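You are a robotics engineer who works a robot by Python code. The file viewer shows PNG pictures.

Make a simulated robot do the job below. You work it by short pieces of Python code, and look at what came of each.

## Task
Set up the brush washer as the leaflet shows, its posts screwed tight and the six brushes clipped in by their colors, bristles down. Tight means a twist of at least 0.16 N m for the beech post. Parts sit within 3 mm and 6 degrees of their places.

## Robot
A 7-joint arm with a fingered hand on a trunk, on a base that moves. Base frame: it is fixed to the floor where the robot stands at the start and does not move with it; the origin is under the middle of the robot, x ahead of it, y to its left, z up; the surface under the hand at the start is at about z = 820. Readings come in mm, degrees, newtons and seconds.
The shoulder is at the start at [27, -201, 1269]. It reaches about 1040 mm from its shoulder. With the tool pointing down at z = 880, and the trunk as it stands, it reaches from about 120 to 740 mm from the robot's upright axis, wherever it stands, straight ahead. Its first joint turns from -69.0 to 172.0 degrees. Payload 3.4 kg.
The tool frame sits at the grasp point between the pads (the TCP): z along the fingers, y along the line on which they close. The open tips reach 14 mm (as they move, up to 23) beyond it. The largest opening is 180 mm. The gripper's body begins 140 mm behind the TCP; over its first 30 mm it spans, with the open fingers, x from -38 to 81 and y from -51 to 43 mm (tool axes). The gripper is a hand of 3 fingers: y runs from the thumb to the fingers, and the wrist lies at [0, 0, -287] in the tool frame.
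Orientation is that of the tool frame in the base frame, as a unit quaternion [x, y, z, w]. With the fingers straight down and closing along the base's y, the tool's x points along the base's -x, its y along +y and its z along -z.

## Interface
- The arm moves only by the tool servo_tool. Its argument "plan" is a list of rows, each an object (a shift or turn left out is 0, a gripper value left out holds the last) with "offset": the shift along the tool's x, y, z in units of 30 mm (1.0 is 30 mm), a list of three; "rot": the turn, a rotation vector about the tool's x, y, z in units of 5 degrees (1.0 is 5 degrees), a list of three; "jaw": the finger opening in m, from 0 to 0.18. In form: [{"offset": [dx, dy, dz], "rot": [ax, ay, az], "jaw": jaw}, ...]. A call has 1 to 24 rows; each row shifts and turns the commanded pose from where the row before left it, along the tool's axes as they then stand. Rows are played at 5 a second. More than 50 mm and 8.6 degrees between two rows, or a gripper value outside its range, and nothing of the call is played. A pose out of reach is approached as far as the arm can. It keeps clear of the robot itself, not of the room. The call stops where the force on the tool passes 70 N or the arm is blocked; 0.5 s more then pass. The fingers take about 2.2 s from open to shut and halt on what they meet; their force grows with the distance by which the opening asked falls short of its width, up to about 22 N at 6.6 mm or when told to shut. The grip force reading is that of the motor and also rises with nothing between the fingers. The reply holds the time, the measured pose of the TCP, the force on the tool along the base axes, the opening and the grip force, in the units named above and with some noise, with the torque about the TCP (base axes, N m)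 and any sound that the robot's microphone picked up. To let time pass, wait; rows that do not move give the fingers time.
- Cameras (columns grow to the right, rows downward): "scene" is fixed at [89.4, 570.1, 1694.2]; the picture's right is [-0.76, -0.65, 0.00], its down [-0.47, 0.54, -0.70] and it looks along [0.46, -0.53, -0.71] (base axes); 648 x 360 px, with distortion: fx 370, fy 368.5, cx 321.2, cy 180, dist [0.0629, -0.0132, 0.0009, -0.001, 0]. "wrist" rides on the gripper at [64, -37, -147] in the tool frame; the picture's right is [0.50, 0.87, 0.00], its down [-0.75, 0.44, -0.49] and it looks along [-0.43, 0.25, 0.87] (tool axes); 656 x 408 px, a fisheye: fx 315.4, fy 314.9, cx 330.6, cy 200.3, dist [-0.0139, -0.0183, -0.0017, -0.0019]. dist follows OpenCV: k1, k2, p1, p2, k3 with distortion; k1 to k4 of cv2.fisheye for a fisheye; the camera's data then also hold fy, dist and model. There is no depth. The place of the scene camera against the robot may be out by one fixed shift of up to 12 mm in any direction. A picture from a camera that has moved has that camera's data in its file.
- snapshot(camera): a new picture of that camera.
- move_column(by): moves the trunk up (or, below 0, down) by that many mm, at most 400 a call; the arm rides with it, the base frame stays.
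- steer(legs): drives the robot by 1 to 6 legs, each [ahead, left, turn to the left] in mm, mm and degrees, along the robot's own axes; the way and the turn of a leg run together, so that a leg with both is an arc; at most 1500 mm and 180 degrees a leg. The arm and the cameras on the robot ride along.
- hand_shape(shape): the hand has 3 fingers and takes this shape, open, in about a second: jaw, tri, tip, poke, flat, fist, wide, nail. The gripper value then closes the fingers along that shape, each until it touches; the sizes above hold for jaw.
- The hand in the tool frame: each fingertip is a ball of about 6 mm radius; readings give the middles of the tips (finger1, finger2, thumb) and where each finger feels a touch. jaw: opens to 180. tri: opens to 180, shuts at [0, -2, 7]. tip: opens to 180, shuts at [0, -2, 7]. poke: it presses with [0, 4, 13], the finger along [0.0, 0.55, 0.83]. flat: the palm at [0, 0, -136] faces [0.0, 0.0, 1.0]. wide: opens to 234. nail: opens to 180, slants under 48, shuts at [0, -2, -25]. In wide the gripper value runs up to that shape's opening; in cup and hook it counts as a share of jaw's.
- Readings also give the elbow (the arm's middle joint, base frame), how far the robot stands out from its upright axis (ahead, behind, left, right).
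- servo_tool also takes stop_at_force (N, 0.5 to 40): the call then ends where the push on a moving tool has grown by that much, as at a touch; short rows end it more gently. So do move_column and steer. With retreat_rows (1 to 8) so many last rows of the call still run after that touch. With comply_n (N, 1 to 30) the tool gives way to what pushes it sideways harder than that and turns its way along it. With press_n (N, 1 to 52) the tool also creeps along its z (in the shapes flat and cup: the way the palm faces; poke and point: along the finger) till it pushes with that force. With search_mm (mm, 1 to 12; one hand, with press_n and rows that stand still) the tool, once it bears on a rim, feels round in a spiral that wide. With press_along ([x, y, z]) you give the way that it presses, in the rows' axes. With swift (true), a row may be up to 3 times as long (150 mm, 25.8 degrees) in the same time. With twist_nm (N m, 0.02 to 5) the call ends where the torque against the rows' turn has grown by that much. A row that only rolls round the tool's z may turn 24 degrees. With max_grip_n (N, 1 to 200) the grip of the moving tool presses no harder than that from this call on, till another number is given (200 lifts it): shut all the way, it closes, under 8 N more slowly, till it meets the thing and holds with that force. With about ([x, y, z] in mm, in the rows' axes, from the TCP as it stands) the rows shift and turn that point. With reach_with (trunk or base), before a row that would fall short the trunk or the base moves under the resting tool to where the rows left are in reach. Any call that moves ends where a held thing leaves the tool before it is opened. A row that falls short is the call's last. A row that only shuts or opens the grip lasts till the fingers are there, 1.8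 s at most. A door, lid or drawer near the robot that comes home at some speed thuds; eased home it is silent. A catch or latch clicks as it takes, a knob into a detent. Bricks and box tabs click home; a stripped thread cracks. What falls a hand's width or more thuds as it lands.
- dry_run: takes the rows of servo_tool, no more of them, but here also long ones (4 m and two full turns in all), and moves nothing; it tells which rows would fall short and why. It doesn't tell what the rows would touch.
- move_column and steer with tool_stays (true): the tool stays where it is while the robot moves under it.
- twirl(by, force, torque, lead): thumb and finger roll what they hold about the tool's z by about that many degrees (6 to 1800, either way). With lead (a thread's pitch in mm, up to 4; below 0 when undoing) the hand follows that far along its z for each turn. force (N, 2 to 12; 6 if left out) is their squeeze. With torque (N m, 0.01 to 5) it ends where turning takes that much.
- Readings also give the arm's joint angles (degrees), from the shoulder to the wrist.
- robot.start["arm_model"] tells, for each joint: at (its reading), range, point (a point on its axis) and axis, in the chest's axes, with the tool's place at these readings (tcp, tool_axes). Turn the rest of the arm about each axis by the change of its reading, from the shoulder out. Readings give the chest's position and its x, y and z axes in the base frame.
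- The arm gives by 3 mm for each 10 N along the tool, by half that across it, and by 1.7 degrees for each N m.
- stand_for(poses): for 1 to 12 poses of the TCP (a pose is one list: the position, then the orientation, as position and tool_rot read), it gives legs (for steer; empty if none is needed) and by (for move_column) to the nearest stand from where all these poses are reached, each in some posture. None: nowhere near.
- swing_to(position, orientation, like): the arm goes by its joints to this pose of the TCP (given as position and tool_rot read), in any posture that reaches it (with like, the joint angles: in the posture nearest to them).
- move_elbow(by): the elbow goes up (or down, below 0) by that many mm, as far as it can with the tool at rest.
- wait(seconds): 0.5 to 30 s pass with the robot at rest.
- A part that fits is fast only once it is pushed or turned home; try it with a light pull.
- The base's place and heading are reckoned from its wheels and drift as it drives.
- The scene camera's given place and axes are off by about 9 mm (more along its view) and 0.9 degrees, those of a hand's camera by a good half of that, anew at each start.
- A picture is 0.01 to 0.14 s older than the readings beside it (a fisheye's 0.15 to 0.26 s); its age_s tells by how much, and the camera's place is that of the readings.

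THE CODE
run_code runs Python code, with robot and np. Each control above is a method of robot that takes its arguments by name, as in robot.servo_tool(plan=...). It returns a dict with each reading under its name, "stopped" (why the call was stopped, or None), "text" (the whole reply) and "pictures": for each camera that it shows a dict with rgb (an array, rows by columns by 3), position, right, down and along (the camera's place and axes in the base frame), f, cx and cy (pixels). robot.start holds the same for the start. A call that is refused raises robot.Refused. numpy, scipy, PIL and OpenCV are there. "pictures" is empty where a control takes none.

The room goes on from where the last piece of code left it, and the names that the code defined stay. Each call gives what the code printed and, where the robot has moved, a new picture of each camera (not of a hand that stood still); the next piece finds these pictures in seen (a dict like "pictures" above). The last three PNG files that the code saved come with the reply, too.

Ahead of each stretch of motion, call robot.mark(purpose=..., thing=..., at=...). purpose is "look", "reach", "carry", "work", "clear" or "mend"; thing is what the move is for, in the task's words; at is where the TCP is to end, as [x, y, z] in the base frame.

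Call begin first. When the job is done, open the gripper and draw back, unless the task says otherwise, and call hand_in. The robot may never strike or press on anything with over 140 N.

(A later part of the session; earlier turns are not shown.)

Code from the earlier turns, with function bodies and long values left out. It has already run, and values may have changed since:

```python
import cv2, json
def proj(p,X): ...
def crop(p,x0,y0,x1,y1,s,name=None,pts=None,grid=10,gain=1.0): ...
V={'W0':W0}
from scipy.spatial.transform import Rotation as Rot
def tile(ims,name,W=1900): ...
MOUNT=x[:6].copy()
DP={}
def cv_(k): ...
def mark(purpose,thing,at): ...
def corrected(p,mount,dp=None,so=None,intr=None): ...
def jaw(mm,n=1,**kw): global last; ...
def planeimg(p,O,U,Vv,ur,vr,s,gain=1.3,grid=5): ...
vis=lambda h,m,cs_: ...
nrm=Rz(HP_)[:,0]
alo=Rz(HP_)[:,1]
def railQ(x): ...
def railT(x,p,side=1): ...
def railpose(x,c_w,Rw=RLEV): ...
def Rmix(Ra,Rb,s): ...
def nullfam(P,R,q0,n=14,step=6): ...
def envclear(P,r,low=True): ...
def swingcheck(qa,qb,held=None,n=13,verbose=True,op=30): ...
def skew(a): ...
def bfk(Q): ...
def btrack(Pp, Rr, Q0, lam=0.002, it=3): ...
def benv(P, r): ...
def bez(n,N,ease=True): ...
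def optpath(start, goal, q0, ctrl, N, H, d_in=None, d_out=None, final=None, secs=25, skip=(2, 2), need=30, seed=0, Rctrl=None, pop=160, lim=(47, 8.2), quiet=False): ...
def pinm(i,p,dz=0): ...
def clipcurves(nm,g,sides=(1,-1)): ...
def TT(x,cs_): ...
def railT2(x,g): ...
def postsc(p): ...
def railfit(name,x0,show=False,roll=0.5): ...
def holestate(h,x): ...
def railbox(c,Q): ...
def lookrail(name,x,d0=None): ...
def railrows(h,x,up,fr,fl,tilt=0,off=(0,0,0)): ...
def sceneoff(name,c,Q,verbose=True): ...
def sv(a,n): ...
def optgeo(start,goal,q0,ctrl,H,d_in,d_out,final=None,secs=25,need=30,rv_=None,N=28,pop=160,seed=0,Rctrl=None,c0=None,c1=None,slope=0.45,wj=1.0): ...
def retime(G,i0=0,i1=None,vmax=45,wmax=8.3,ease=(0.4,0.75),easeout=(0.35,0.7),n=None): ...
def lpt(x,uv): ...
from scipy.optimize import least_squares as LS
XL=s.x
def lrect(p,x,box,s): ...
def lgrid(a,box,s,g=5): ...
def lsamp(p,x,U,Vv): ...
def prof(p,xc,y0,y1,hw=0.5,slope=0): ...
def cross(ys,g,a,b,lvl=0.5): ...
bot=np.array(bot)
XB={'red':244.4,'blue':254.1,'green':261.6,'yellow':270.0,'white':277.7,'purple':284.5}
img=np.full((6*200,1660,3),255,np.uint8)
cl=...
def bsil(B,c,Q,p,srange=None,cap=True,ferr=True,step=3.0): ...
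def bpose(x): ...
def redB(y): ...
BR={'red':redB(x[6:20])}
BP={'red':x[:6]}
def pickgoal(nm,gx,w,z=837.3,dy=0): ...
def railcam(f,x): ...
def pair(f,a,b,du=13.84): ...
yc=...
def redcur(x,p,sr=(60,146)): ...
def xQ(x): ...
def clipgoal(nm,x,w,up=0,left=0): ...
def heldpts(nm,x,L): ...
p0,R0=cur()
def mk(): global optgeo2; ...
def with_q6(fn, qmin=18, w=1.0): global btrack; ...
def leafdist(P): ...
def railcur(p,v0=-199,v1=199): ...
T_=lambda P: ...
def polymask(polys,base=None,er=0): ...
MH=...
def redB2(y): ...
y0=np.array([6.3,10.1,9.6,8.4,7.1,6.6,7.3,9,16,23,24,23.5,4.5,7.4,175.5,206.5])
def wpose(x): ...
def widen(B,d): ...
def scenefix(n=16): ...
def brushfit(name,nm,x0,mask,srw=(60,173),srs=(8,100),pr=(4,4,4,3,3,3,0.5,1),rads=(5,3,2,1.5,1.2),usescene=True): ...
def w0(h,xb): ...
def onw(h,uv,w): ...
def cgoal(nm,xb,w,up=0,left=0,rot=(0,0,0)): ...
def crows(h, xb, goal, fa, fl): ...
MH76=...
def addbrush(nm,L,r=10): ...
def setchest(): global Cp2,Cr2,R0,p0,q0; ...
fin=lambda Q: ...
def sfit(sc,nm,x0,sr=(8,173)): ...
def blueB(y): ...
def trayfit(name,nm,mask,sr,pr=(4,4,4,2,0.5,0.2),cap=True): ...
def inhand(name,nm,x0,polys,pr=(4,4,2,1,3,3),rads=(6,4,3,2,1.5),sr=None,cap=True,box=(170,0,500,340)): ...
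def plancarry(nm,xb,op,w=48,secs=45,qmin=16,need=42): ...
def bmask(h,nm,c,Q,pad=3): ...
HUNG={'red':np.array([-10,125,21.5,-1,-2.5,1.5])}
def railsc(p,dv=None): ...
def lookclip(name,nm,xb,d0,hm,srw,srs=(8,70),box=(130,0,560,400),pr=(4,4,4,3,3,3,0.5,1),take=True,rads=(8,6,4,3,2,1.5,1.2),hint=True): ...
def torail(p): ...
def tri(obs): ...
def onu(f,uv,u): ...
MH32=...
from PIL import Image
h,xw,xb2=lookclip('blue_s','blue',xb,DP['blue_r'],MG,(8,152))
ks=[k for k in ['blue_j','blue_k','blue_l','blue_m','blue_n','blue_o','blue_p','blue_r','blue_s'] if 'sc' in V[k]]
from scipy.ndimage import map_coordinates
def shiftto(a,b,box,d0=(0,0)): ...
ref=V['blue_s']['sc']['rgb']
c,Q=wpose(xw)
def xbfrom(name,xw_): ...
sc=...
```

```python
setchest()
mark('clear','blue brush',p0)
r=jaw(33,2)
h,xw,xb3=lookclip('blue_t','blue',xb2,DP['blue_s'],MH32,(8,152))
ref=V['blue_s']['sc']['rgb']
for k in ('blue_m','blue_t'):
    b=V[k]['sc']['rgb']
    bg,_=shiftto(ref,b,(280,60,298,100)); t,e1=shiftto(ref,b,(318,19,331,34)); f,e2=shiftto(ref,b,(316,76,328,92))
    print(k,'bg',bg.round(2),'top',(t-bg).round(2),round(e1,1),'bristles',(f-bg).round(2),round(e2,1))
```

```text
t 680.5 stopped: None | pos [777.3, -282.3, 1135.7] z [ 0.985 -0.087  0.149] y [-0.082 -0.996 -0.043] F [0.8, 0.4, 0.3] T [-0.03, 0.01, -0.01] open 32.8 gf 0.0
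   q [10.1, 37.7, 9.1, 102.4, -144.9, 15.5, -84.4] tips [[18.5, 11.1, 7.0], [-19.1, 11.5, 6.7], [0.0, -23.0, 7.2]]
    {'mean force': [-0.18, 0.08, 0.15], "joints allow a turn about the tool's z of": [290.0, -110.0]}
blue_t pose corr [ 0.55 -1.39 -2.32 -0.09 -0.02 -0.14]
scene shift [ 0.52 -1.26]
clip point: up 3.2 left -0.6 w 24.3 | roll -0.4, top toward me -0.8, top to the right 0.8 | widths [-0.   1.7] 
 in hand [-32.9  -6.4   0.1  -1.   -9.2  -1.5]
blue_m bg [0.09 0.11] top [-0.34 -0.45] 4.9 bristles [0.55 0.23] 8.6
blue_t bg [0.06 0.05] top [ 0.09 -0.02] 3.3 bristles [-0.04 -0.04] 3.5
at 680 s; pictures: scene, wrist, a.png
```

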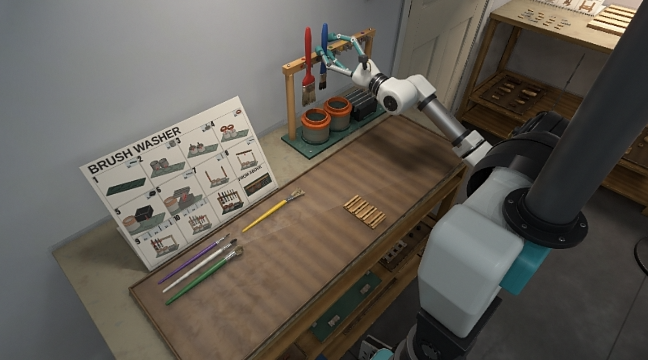

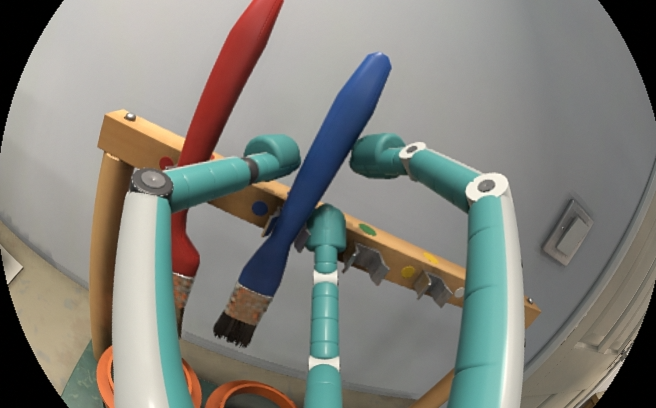

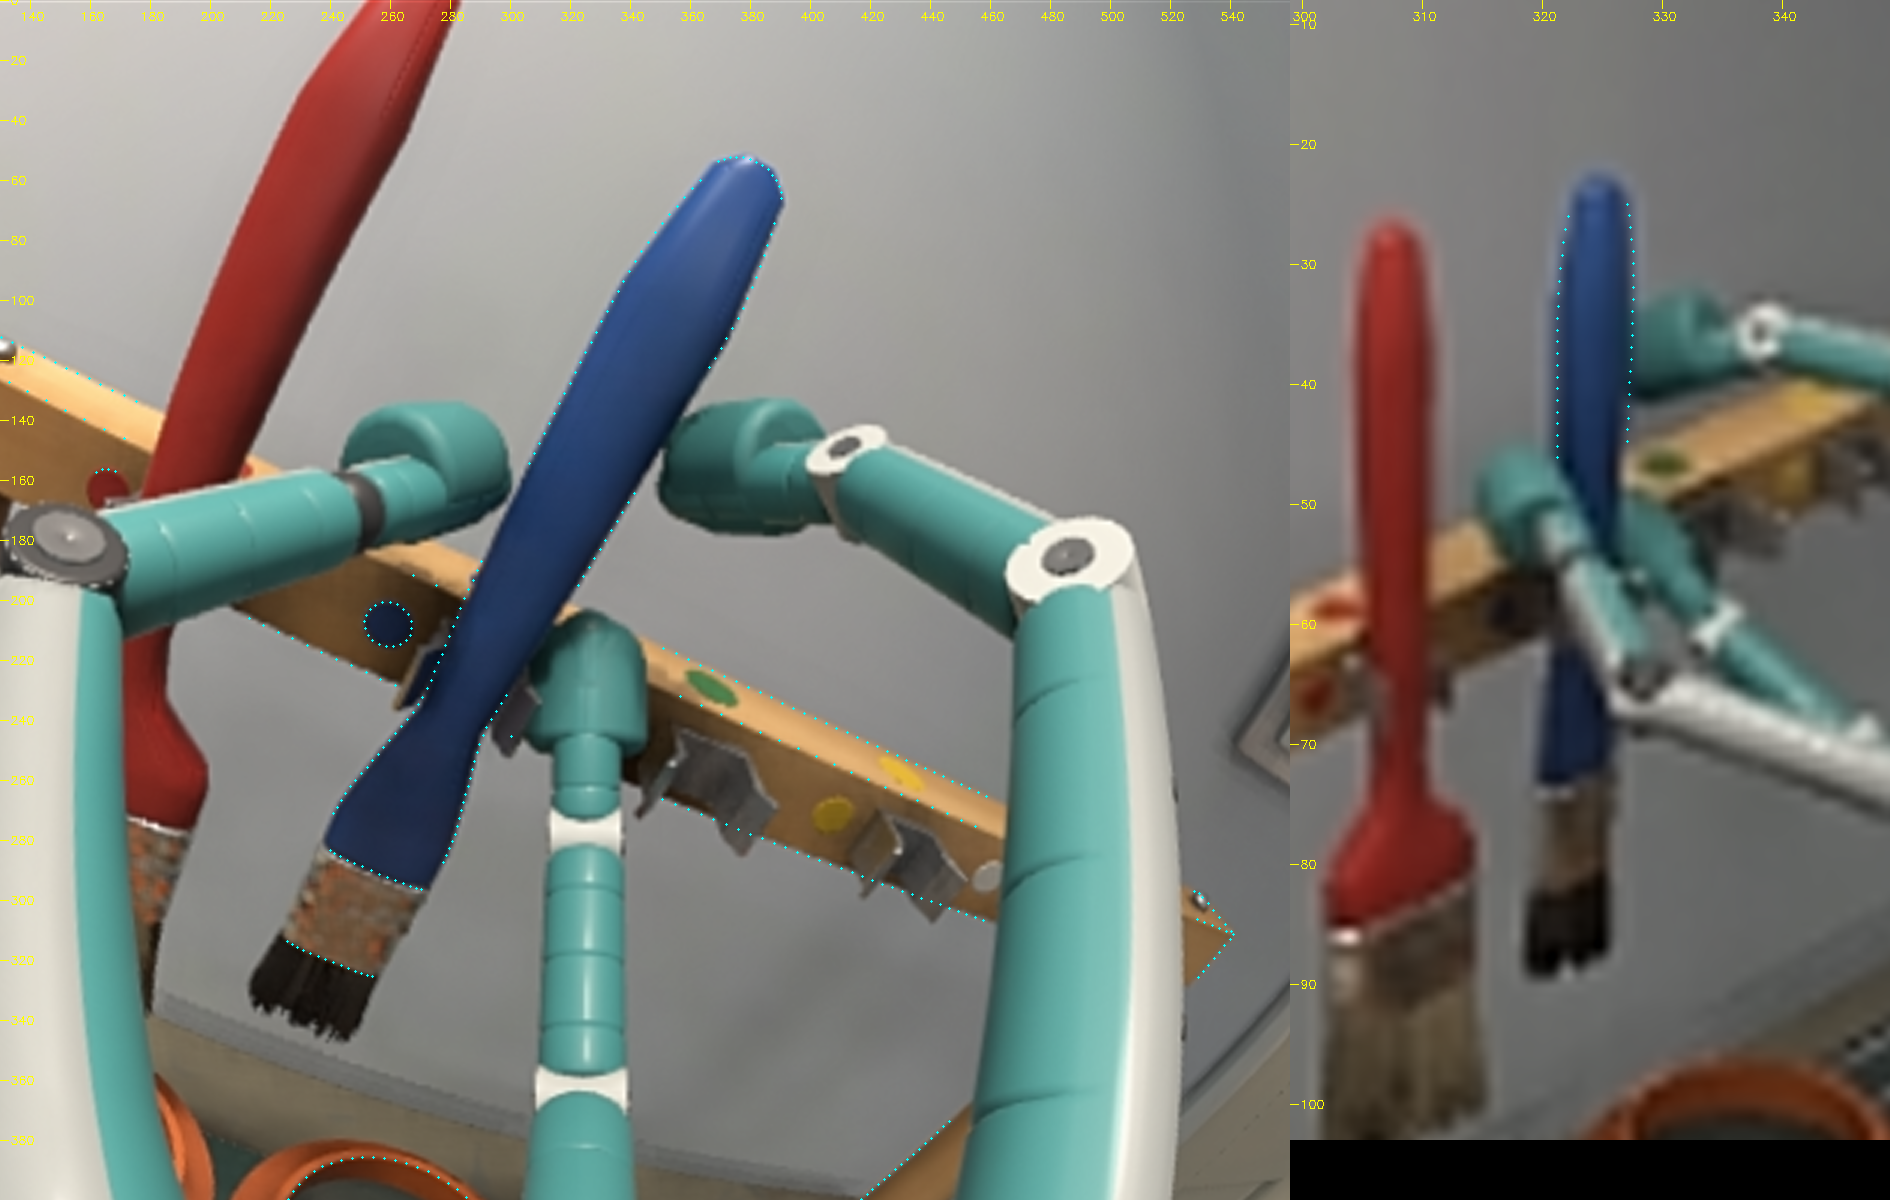

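```python
ref=V['blue_t']['sc']['rgb']
for k in ('red_s','blue_j','blue_k','blue_l','blue_m','blue_n','blue_o','blue_p','blue_r','blue_s'):
    b=V[k]['sc']['rgb']
    bg,_=shiftto(ref,b,(280,75,296,110)); t,e1=shiftto(ref,b,(301,22,314,38)); f,e2=shiftto(ref,b,(299,84,317,106)); rl,e3=shiftto(ref,b,(280,58,300,74)); rr,e4=shiftto(ref,b,(362,26,379,40))
    print(k,'post',bg.round(2),'red top',t.round(2),round(e1,1),'red bristles',f.round(2),round(e2,1),'rail L',rl.round(2),'rail R',rr.round(2))
print([k for k in V])
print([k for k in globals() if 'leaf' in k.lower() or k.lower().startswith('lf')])
```

```text
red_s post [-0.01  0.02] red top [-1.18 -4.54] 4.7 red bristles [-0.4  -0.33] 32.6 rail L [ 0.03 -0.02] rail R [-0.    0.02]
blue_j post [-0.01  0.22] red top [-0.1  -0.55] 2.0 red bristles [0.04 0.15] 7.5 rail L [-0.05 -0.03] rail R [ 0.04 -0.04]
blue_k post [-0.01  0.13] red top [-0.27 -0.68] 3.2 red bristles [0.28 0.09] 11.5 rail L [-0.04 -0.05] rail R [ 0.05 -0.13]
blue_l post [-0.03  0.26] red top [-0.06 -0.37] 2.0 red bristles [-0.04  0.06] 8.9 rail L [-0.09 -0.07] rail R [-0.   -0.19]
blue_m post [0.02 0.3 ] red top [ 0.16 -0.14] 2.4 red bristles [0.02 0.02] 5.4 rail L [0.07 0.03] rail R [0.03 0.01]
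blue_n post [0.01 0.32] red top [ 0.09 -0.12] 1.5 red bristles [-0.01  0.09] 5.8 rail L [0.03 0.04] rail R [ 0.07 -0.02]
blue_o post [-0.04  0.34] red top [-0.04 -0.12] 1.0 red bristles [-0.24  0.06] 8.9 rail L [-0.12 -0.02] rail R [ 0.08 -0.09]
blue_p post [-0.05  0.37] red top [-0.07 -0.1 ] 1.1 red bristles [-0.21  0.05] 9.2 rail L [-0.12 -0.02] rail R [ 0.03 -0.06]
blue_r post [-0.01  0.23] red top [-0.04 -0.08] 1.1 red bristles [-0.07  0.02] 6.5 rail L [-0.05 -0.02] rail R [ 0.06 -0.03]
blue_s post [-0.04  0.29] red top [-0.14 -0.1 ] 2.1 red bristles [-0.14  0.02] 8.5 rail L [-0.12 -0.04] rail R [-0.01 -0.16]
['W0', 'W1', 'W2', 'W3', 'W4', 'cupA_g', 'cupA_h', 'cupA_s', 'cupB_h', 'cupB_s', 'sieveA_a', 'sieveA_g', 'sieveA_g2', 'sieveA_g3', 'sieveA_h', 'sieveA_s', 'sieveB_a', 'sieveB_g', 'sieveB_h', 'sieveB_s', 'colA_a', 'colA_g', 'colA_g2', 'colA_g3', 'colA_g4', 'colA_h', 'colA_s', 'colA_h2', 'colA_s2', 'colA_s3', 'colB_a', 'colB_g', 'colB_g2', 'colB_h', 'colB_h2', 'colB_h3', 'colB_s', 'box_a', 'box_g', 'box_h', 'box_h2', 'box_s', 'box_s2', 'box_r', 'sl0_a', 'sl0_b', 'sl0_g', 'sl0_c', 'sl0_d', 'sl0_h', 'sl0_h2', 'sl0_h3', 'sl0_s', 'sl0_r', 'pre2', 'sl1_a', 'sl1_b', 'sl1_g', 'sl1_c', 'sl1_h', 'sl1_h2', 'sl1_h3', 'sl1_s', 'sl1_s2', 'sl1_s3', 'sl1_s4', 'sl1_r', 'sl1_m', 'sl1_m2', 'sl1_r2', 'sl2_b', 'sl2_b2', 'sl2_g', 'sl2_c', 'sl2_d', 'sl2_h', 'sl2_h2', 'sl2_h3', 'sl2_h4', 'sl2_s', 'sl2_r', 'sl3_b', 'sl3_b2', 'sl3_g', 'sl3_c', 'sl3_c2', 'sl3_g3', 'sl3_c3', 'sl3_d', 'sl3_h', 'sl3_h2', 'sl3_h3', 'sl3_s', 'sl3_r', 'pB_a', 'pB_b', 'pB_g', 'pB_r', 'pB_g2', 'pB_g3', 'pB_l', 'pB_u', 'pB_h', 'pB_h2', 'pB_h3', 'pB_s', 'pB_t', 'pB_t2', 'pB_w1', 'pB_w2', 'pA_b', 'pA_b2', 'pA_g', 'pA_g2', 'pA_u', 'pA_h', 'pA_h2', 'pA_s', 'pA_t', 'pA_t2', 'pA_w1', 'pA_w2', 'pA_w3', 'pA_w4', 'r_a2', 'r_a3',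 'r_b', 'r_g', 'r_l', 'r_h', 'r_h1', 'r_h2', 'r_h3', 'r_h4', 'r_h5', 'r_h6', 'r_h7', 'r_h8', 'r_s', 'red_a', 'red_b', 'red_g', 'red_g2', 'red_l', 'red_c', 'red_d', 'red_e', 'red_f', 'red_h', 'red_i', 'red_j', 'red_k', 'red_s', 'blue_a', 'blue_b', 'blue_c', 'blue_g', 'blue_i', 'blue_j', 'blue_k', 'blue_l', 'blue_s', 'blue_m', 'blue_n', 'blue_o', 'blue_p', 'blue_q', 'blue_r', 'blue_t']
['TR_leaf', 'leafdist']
at 680 s; pictures: none, as the robot has not moved
```

```python
print('LS',LS if not isinstance(LS,dict) else {k:type(v) for k,v in LS.items()}); print('XL',XL); print('XB',XB); print('cl',cl,'y0',y0,'bot',bot,'yc',yc); print(np.shape(img))
```

```text
LS <function least_squares at 0x7f461fb2fd80>
XL [ 865.73165729  438.2453046  1085.6852237    -1.51481301    1.65534596
   -0.96868874    0.96899488    0.98928366]
XB {'red': 244.4, 'blue': 254.1, 'green': 261.6, 'yellow': 270.0, 'white': 277.7, 'purple': 284.5}
cl (0, 0, 255) y0 [  6.3  10.1   9.6   8.4   7.1   6.6   7.3   9.   16.   23.   24.   23.5
   4.5   7.4 175.5 206.5] bot [[240.8        230.05455599]
 [249.3        231.7869159 ]
 [257.8        233.62633086]
 [266.         235.43708539]
 [274.         237.08188749]
 [281.3        238.71731522]
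 [287.5        240.14601401]] yc 345
(1200, 1660, 3)
at 680 s; pictures: none, as the robot has not moved
```

```python
Image.fromarray(np.clip(img,0,255).astype(np.uint8)).save('a.png')
# which stored views see the panel best
best=[]
for k in V:
    try:
        p=cv_(k); P=lpt(XL,[[260,230],[261,230],[260,231]]); d=(P[0]-np.array(p['position']))
        if d@np.array(p['along'])<0: continue
        uv=proj(p,P)
        if 20<uv[0,0]<636 and 20<uv[0,1]<388 and np.hypot(uv[0,0]-330,uv[0,1]-200)<300: best.append((np.linalg.norm(uv[2]-uv[0]),np.linalg.norm(uv[1]-uv[0]),k,uv[0].round()))
    except Exception as e: pass
for b in sorted(best,key=lambda b:-b[0])[:12]: print(b)
```

```text
(np.float64(1.377833287899047), np.float64(1.481582651710491), 'red_c', array([579., 280.]))
(np.float64(1.3764812585416302), np.float64(1.4829641988626179), 'red_g2', array([581., 280.]))
(np.float64(1.376088440227033), np.float64(1.4820391936692923), 'red_g', array([581., 280.]))
(np.float64(1.3727066824353165), np.float64(1.4811715365127422), 'red_b', array([581., 281.]))
(np.float64(1.3262125962089313), np.float64(1.3812139742266636), 'red_a', array([559., 221.]))
(np.float64(1.3139671757528386), np.float64(1.3640497346695235), 'red_l', array([557., 252.]))
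(np.float64(0.9834847201587873), np.float64(1.0120782489788995), 'W2', array([302., 115.]))
(np.float64(0.8269228220462854), np.float64(0.8950597411104309), 'pA_b', array([556., 305.]))
(np.float64(0.8242496604857518), np.float64(0.9333376255790187), 'pA_b2', array([568., 325.]))
(np.float64(0.8180367123227954), np.float64(0.9363628709648675), 'pA_g2', array([569., 331.]))
(np.float64(0.8178165481061832), np.float64(0.9360283289273659), 'pA_g', array([569., 331.]))
(np.float64(0.7677379997486601), np.float64(0.49928688457569614), 'box_a', array([459., 374.]))
at 680 s; pictures: a.png
```

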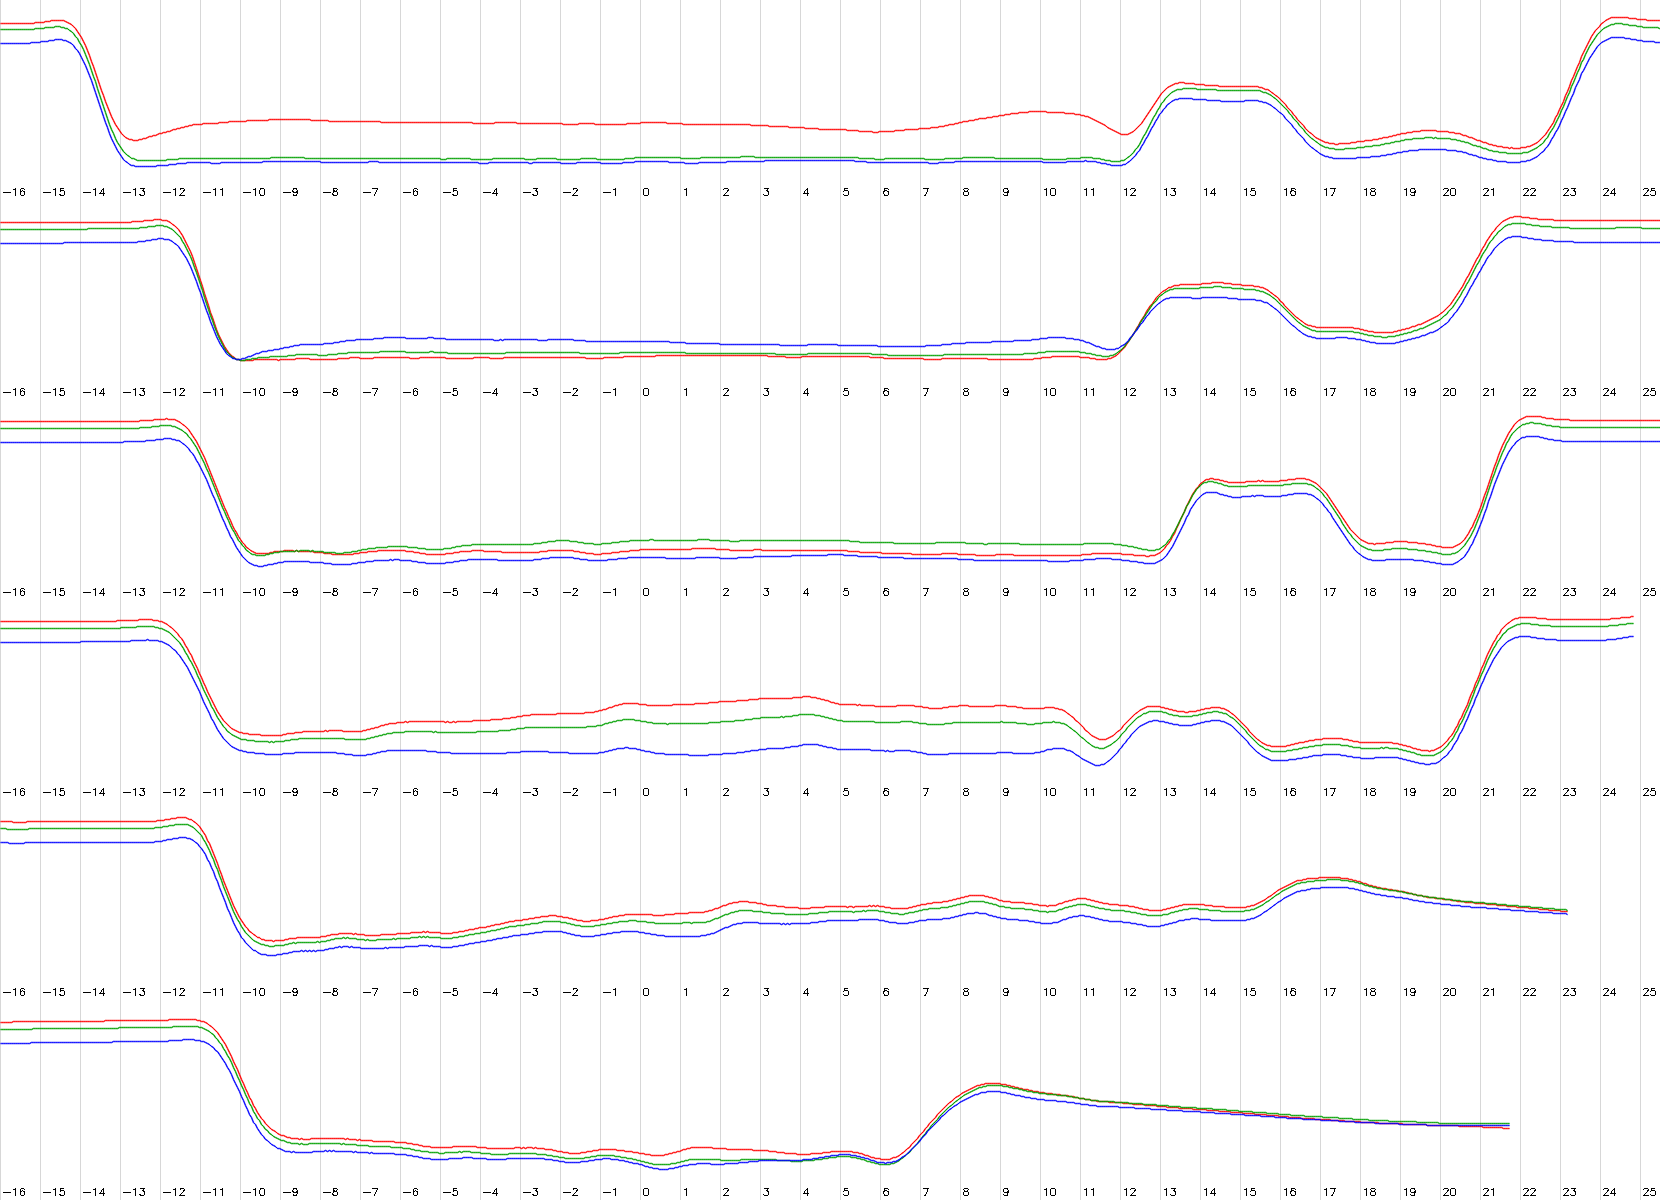

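```python
c,Q=wpose(xw); h=cv_('blue_t')
ims=[planeimg(h,c,Q[:,1],Q[:,0],(-25,25),(-125,-35),9,gain=1.6),planeimg(h,c,Q[:,1],Q[:,0],(-25,25),(60,125),9,gain=1.6),planeimg(h,c,Q[:,1],Q[:,0],(-30,30),(-30,30),12,gain=1.8)]
tile(ims,'a.png'); print(xw)
```

```text
[ 3.17529588 59.9211662  24.33480807 -0.37736132 -0.76503216  0.82546615
 -0.04723475  1.6589655 ]
at 680 s; pictures: a.png
```

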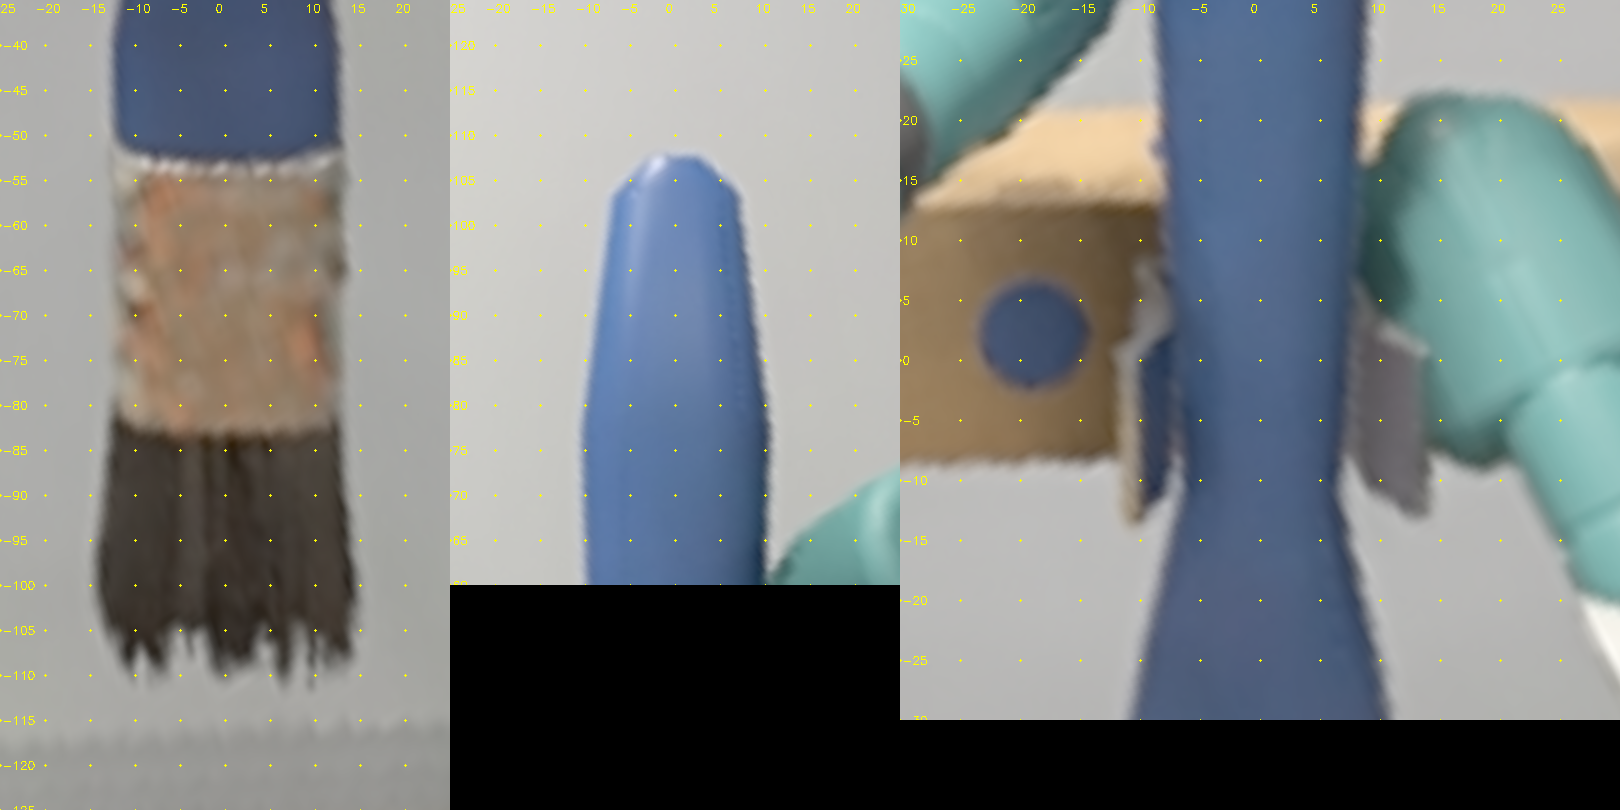

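```python
c,Q=bpose(BP['blue']); print(c,Q.round(2))
ims=[]
for k in V:
    if k in('blue_g',) or k.startswith('blue_') and k not in('blue_a','blue_b','blue_c'): continue
    try: p=cv_(k)
    except Exception: continue
    P=np.array([c-Q[:,0]*108,c-Q[:,0]*107,c-Q[:,0]*108+Q[:,1]]); d=P[0]-np.array(p['position'])
    if d@np.array(p['along'])<0: continue
    uv=proj(p,P)
    if 10<uv[0,0]<646 and 10<uv[0,1]<398 and np.hypot(uv[0,0]-330,uv[0,1]-200)<310 and np.linalg.norm(uv[1]-uv[0])>0.6:
        dl=Q.T@d; print(k,uv[0].round(),round(np.linalg.norm(uv[1]-uv[0]),2),'slope',round(dl[0]/dl[2],2))
        if k in ('blue_a','blue_b','red_a','red_l','red_b','r_a3','r_l','r_b','W2','r_a2'):
            im=planeimg(p,c,Q[:,1],Q[:,0],(-20,20),(-120,-40),7,gain=1.6); cv2.putText(im,k,(100,40),0,0.7,(255,0,0),2); ims.append(im)
tile(ims,'a.png')
```

```text
[562.52462654 378.60056587 833.01744248] [[ 0.09  1.   -0.  ]
 [ 1.   -0.09  0.  ]
 [ 0.   -0.   -1.  ]]
W1 [442. 158.] 0.66 slope 0.56
pB_a [481. 162.] 1.06 slope -0.06
pB_b [516. 196.] 1.28 slope -0.07
pB_g [535. 214.] 1.39 slope -0.08
pB_r [532. 213.] 1.37 slope -0.08
pB_g2 [529. 208.] 1.37 slope -0.07
pB_g3 [530. 209.] 1.37 slope -0.07
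pB_l [524. 204.] 1.32 slope -0.07
pB_u [326. 357.] 0.67 slope 0.76
pA_b [469. 149.] 1.33 slope -0.04
pA_b2 [487. 166.] 1.48 slope -0.05
pA_g [490. 173.] 1.51 slope -0.06
pA_g2 [490. 173.] 1.51 slope -0.06
pA_u [307. 351.] 0.68 slope 0.79
r_a2 [270. 137.] 0.93 slope 0.38
r_a3 [276. 129.] 0.95 slope 0.35
r_b [230. 176.] 1.26 slope 0.58
r_g [212. 195.] 1.36 slope 0.7
r_l [230. 175.] 1.18 slope 0.58
blue_a [236. 290.] 0.79 slope -1.12
blue_b [237. 309.] 0.78 slope -1.26
blue_c [236. 310.] 0.77 slope -1.27
at 680 s; pictures: a.png
```

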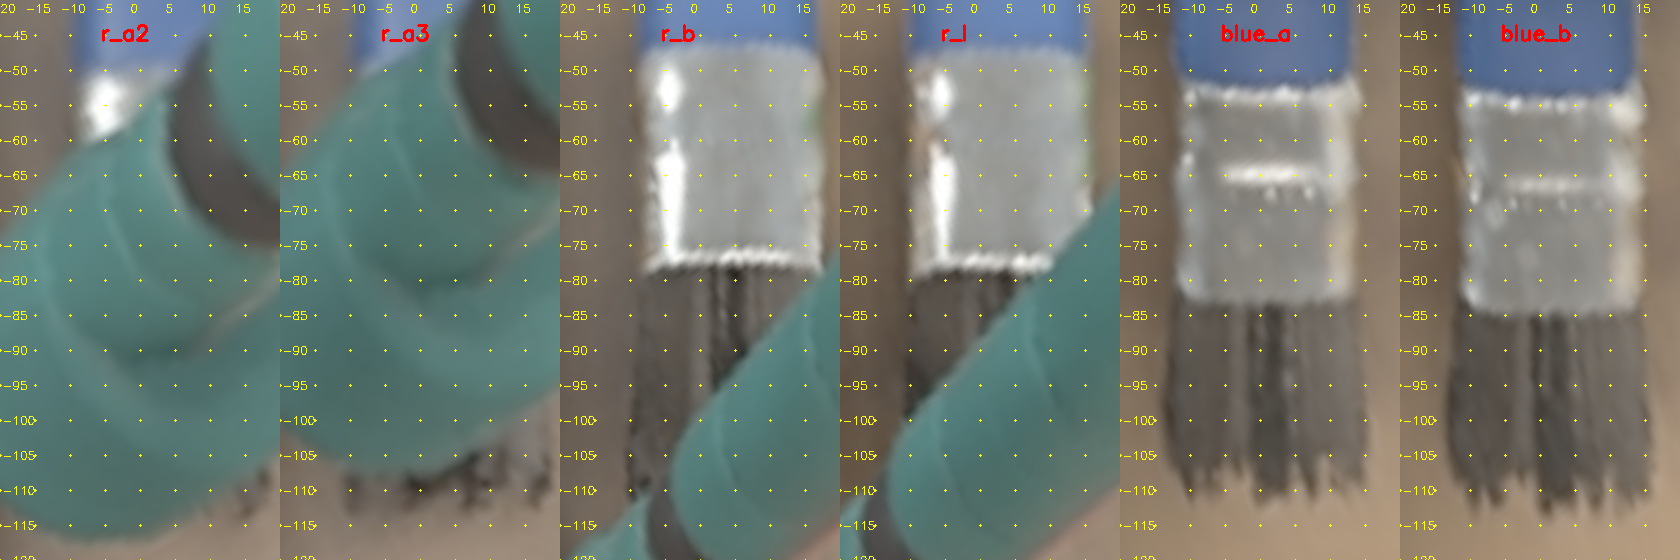

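```python
ims=[]
for k in ('pB_a','pB_b','pB_g2','pA_b','pA_b2','pA_g'):
    p=cv_(k); im=planeimg(p,c,Q[:,1],Q[:,0],(-22,22),(-125,120),6,gain=1.6); cv2.putText(im,k,(100,40),0,0.7,(255,0,0),2); ims.append(im)
o=np.hstack(ims); Image.fromarray(o).save('a.png'); print(o.shape)
```

```text
(1470, 1584, 3)
at 680 s; pictures: a.png
```

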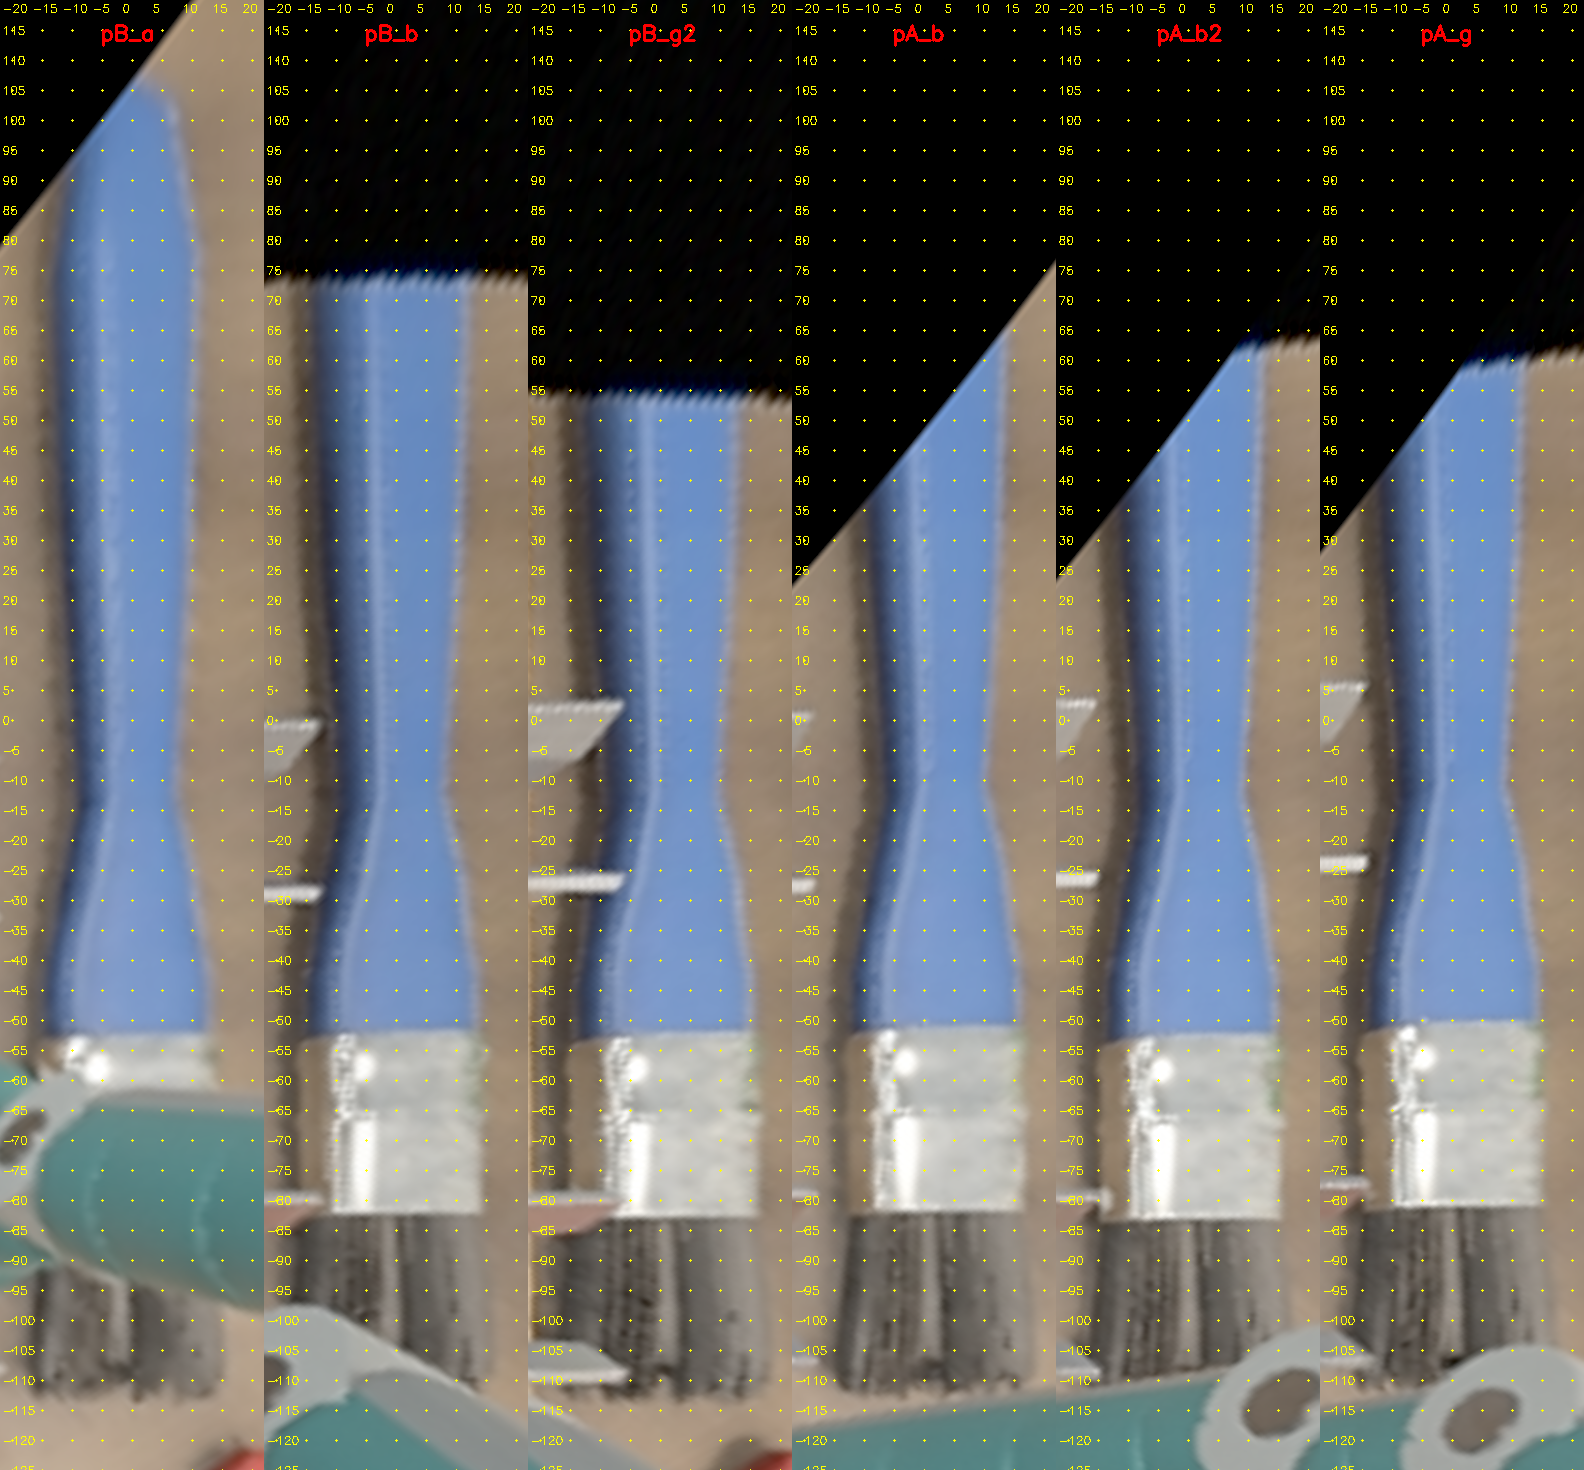

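```python
for i in range(8):
    r=robot.snapshot(camera='wrist'); p=r['pictures']['wrist']; print(r.get('position'),np.round(p['position'],1))
for k in ('blue_i','blue_j','blue_k','blue_l','blue_m','blue_n','blue_o','blue_p','blue_q','blue_r','blue_s','blue_t'):
    a=corrected(V[k],MOUNT,None,None)['T']; print(k,V[k]['rd']['position'],'file',a[0].round(1),'true',cv_(k)['T'][0].round(1),V[k]['rd']['joint angles'])
```

```text
None [ 625.5 -235.1 1177.3]
None [ 625.5 -235.1 1177.3]
None [ 625.5 -235.1 1177.3]
None [ 625.5 -235.1 1177.3]
None [ 625.5 -235.1 1177.3]
None [ 625.5 -235.1 1177.3]
None [ 625.5 -235.1 1177.3]
None [ 625.5 -235.1 1177.3]
blue_i [752.8, -279.1, 1121.6] file [ 752.8 -279.7 1122.1] true [ 752.8 -285.  1119. ] [7.0, 41.7, 11.8, 109.1, -145.4, 27.9, -80.2]
blue_j [765.5, -277.4, 1125.1] file [ 765.7 -277.6 1125. ] true [ 766.9 -282.7 1122.8] [9.0, 42.1, 9.2, 106.0, -144.3, 23.8, -80.8]
blue_k [767.3, -278.2, 1124.1] file [ 767.3 -278.6 1124.1] true [ 767.7 -283.8 1122.8] [9.0, 43.4, 8.5, 105.2, -142.9, 22.7, -80.9]
blue_l [778.0, -280.1, 1126.6] file [ 777.1 -281.1 1126.6] true [ 778.  -286.7 1124.3] [10.8, 45.4, 5.9, 102.4, -140.6, 19.7, -81.1]
blue_m [774.7, -278.0, 1136.7] file [ 776.  -278.7 1136. ] true [ 777.6 -284.3 1134.1] [13.1, 41.9, 9.0, 106.7, -145.6, 31.8, -79.7]
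blue_n [777.3, -279.1, 1132.2] file [ 777.3 -280.2 1133. ] true [ 778.5 -285.  1131.1] [13.1, 41.8, 8.7, 106.3, -145.6, 31.2, -79.8]
blue_o [777.7, -279.6, 1130.7] file [ 779.1 -280.6 1130.9] true [ 779.8 -285.6 1129.1] [11.5, 39.9, 8.7, 104.4, -146.1, 23.6, -80.3]
blue_p [779.3, -278.5, 1130.0] file [ 779.2 -279.6 1129.2] true [ 779.9 -285.3 1127.9] [10.3, 37.0, 8.7, 101.8, -145.3, 15.1, -84.2]
blue_q [767.6, -278.5, 1129.6] file [ 766.6 -278.9 1129.5] true [ 767.6 -284.  1127.4] [8.0, 36.9, 10.4, 104.1, -145.0, 15.5, -84.2]
blue_r [778.0, -281.8, 1131.9] file [ 777.3 -281.5 1132.5] true [ 778.4 -286.8 1129.9] [10.1, 37.6, 8.9, 102.1, -145.0, 15.2, -84.4]
blue_s [777.8, -282.1, 1135.3] file [ 778.6 -281.5 1133.7] true [ 778.  -286.6 1131.7] [10.3, 37.9, 8.7, 101.9, -144.8, 15.0, -84.4]
blue_t [777.3, -282.3, 1135.7] file [ 776.9 -282.7 1134.5] true [ 778.1 -286.8 1132.1] [10.1, 37.7, 9.1, 102.4, -144.9, 15.5, -84.4]
at 680 s; pictures: none, as the robot has not moved
```

```python
HUNG['blue']=xw[:6].copy()
h=cv_('blue_t'); hm=MH32+bmask(h,'blue',*wpose(HUNG['blue']),pad=4)
hh,sc,xr,xbr,m=brushfit('blue_t','red',HUNG['red'],polymask(hm,er=1),srw=(40,173),srs=(8,100),rads=(5,3,2,1.5,1.2))
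tile([crop(hh,100,0,420,330,3.5,pts=vis(hh,hh['mask'],m(xr,hh)),grid=20),crop(sc,290,15,335,110,12,pts=proj(sc,np.vstack(m(xr,sc))))],'a.png')
# red's length from tray pictures
c,Q=bpose(BP['red']); ims=[]
for k in V:
    try: p=cv_(k)
    except Exception: continue
    if k.startswith('blue') or k in('red_i','red_j','red_k','red_s'): continue
    P=np.array([c-Q[:,0]*128,c-Q[:,0]*127,c+Q[:,0]*127]); d=P[0]-np.array(p['position'])
    if d@np.array(p['along'])<0: continue
    uv=proj(p,P)
    if 10<uv[0,0]<646 and 10<uv[0,1]<398 and np.hypot(uv[0,0]-330,uv[0,1]-200)<310 and np.linalg.norm(uv[1]-uv[0])>0.6:
        dl=Q.T@d; print(k,uv[0].round(),uv[2].round(),round(np.linalg.norm(uv[1]-uv[0]),2),'slope',round(dl[0]/dl[2],2))
```

```text
clip point: up -11.5 left 0.3 w 20.5 | roll -1.8, top toward me 0.3, top to the right 0.3 | widths [0.3 1.4] 
 in hand [-50.7 -71.1   2.2  -2.4  -8.1  -2.1]
W0 [352. 198.] [457. 265.] 0.61 slope 0.37
W1 [259.  51.] [425. 165.] 0.81 slope -0.18
cupA_h [283. 371.] [174. 391.] 0.61 slope 1.16
cupA_s [284. 385.] [173. 401.] 0.62 slope 1.27
sieveA_s [286. 374.] [175. 393.] 0.61 slope 1.15
colA_a [163. 280.] [ 80. 327.] 0.64 slope 1.22
colA_g [148. 297.] [ 71. 337.] 0.61 slope 1.43
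colA_g2 [149. 297.] [ 71. 337.] 0.61 slope 1.41
colA_g3 [148. 295.] [ 71. 336.] 0.61 slope 1.41
colA_g4 [151. 293.] [ 72. 335.] 0.62 slope 1.39
colB_a [ 61. 160.] [ 16. 254.] 0.7 slope 1.24
colB_g [ 47. 172.] [  9. 264.] 0.69 slope 1.41
colB_g2 [ 47. 172.] [  9. 264.] 0.69 slope 1.41
box_a [407. 158.] [559. 267.] 1.18 slope 0.42
box_g [419. 179.] [576. 289.] 1.35 slope 0.5
sl0_a [205. 176.] [158. 333.] 1.09 slope 0.62
sl0_b [172. 197.] [140. 354.] 1.18 slope 0.78
sl0_g [159. 216.] [135. 369.] 1.22 slope 0.91
sl0_c [159. 216.] [135. 369.] 1.22 slope 0.91
sl0_d [162. 212.] [137. 367.] 1.22 slope 0.88
sl1_a [172. 161.] [140. 322.] 1.06 slope 0.62
sl1_b [138. 176.] [119. 343.] 1.2 slope 0.77
sl1_g [122. 196.] [114. 358.] 1.22 slope 0.91
sl1_c [122. 195.] [114. 358.] 1.22 slope 0.91
sl2_b [117. 158.] [106. 328.] 1.15 slope 0.74
sl2_b2 [104. 168.] [101. 338.] 1.19 slope 0.82
sl2_g [ 89. 173.] [ 95. 346.] 1.25 slope 0.89
sl2_c [ 89. 173.] [ 94. 346.] 1.24 slope 0.89
sl2_d [ 93. 172.] [ 96. 344.] 1.23 slope 0.87
sl3_b [ 87. 141.] [ 86. 319.] 1.16 slope 0.73
sl3_b2 [ 76. 149.] [ 82. 327.] 1.19 slope 0.8
sl3_g [ 62. 159.] [ 76. 337.] 1.23 slope 0.89
sl3_c [ 62. 159.] [ 76. 337.] 1.23 slope 0.9
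sl3_c2 [ 63. 156.] [ 77. 335.] 1.23 slope 0.87
sl3_g3 [ 63. 158.] [ 77. 336.] 1.22 slope 0.88
sl3_c3 [ 63. 158.] [ 77. 336.] 1.22 slope 0.89
sl3_d [ 66. 153.] [ 78. 332.] 1.22 slope 0.84
red_a [235. 301.] [377.  13.] 0.71 slope -1.14
red_b [223. 327.] [415.  24.] 0.64 slope -1.48
red_g [223. 325.] [414.  24.] 0.64 slope -1.47
red_g2 [223. 325.] [414.  24.] 0.64 slope -1.47
red_l [228. 299.] [397.  26.] 0.67 slope -1.23
red_c [221. 325.] [412.  25.] 0.64 slope -1.47
red_d [267. 244.] [492. -95.] 1.22 slope -0.8
red_e [269. 241.] [494. -98.] 1.25 slope -0.78
red_f [269. 241.] [494. -98.] 1.25 slope -0.78
red_h [269. 242.] [494. -98.] 1.25 slope -0.78
at 680 s; pictures: a.png
```

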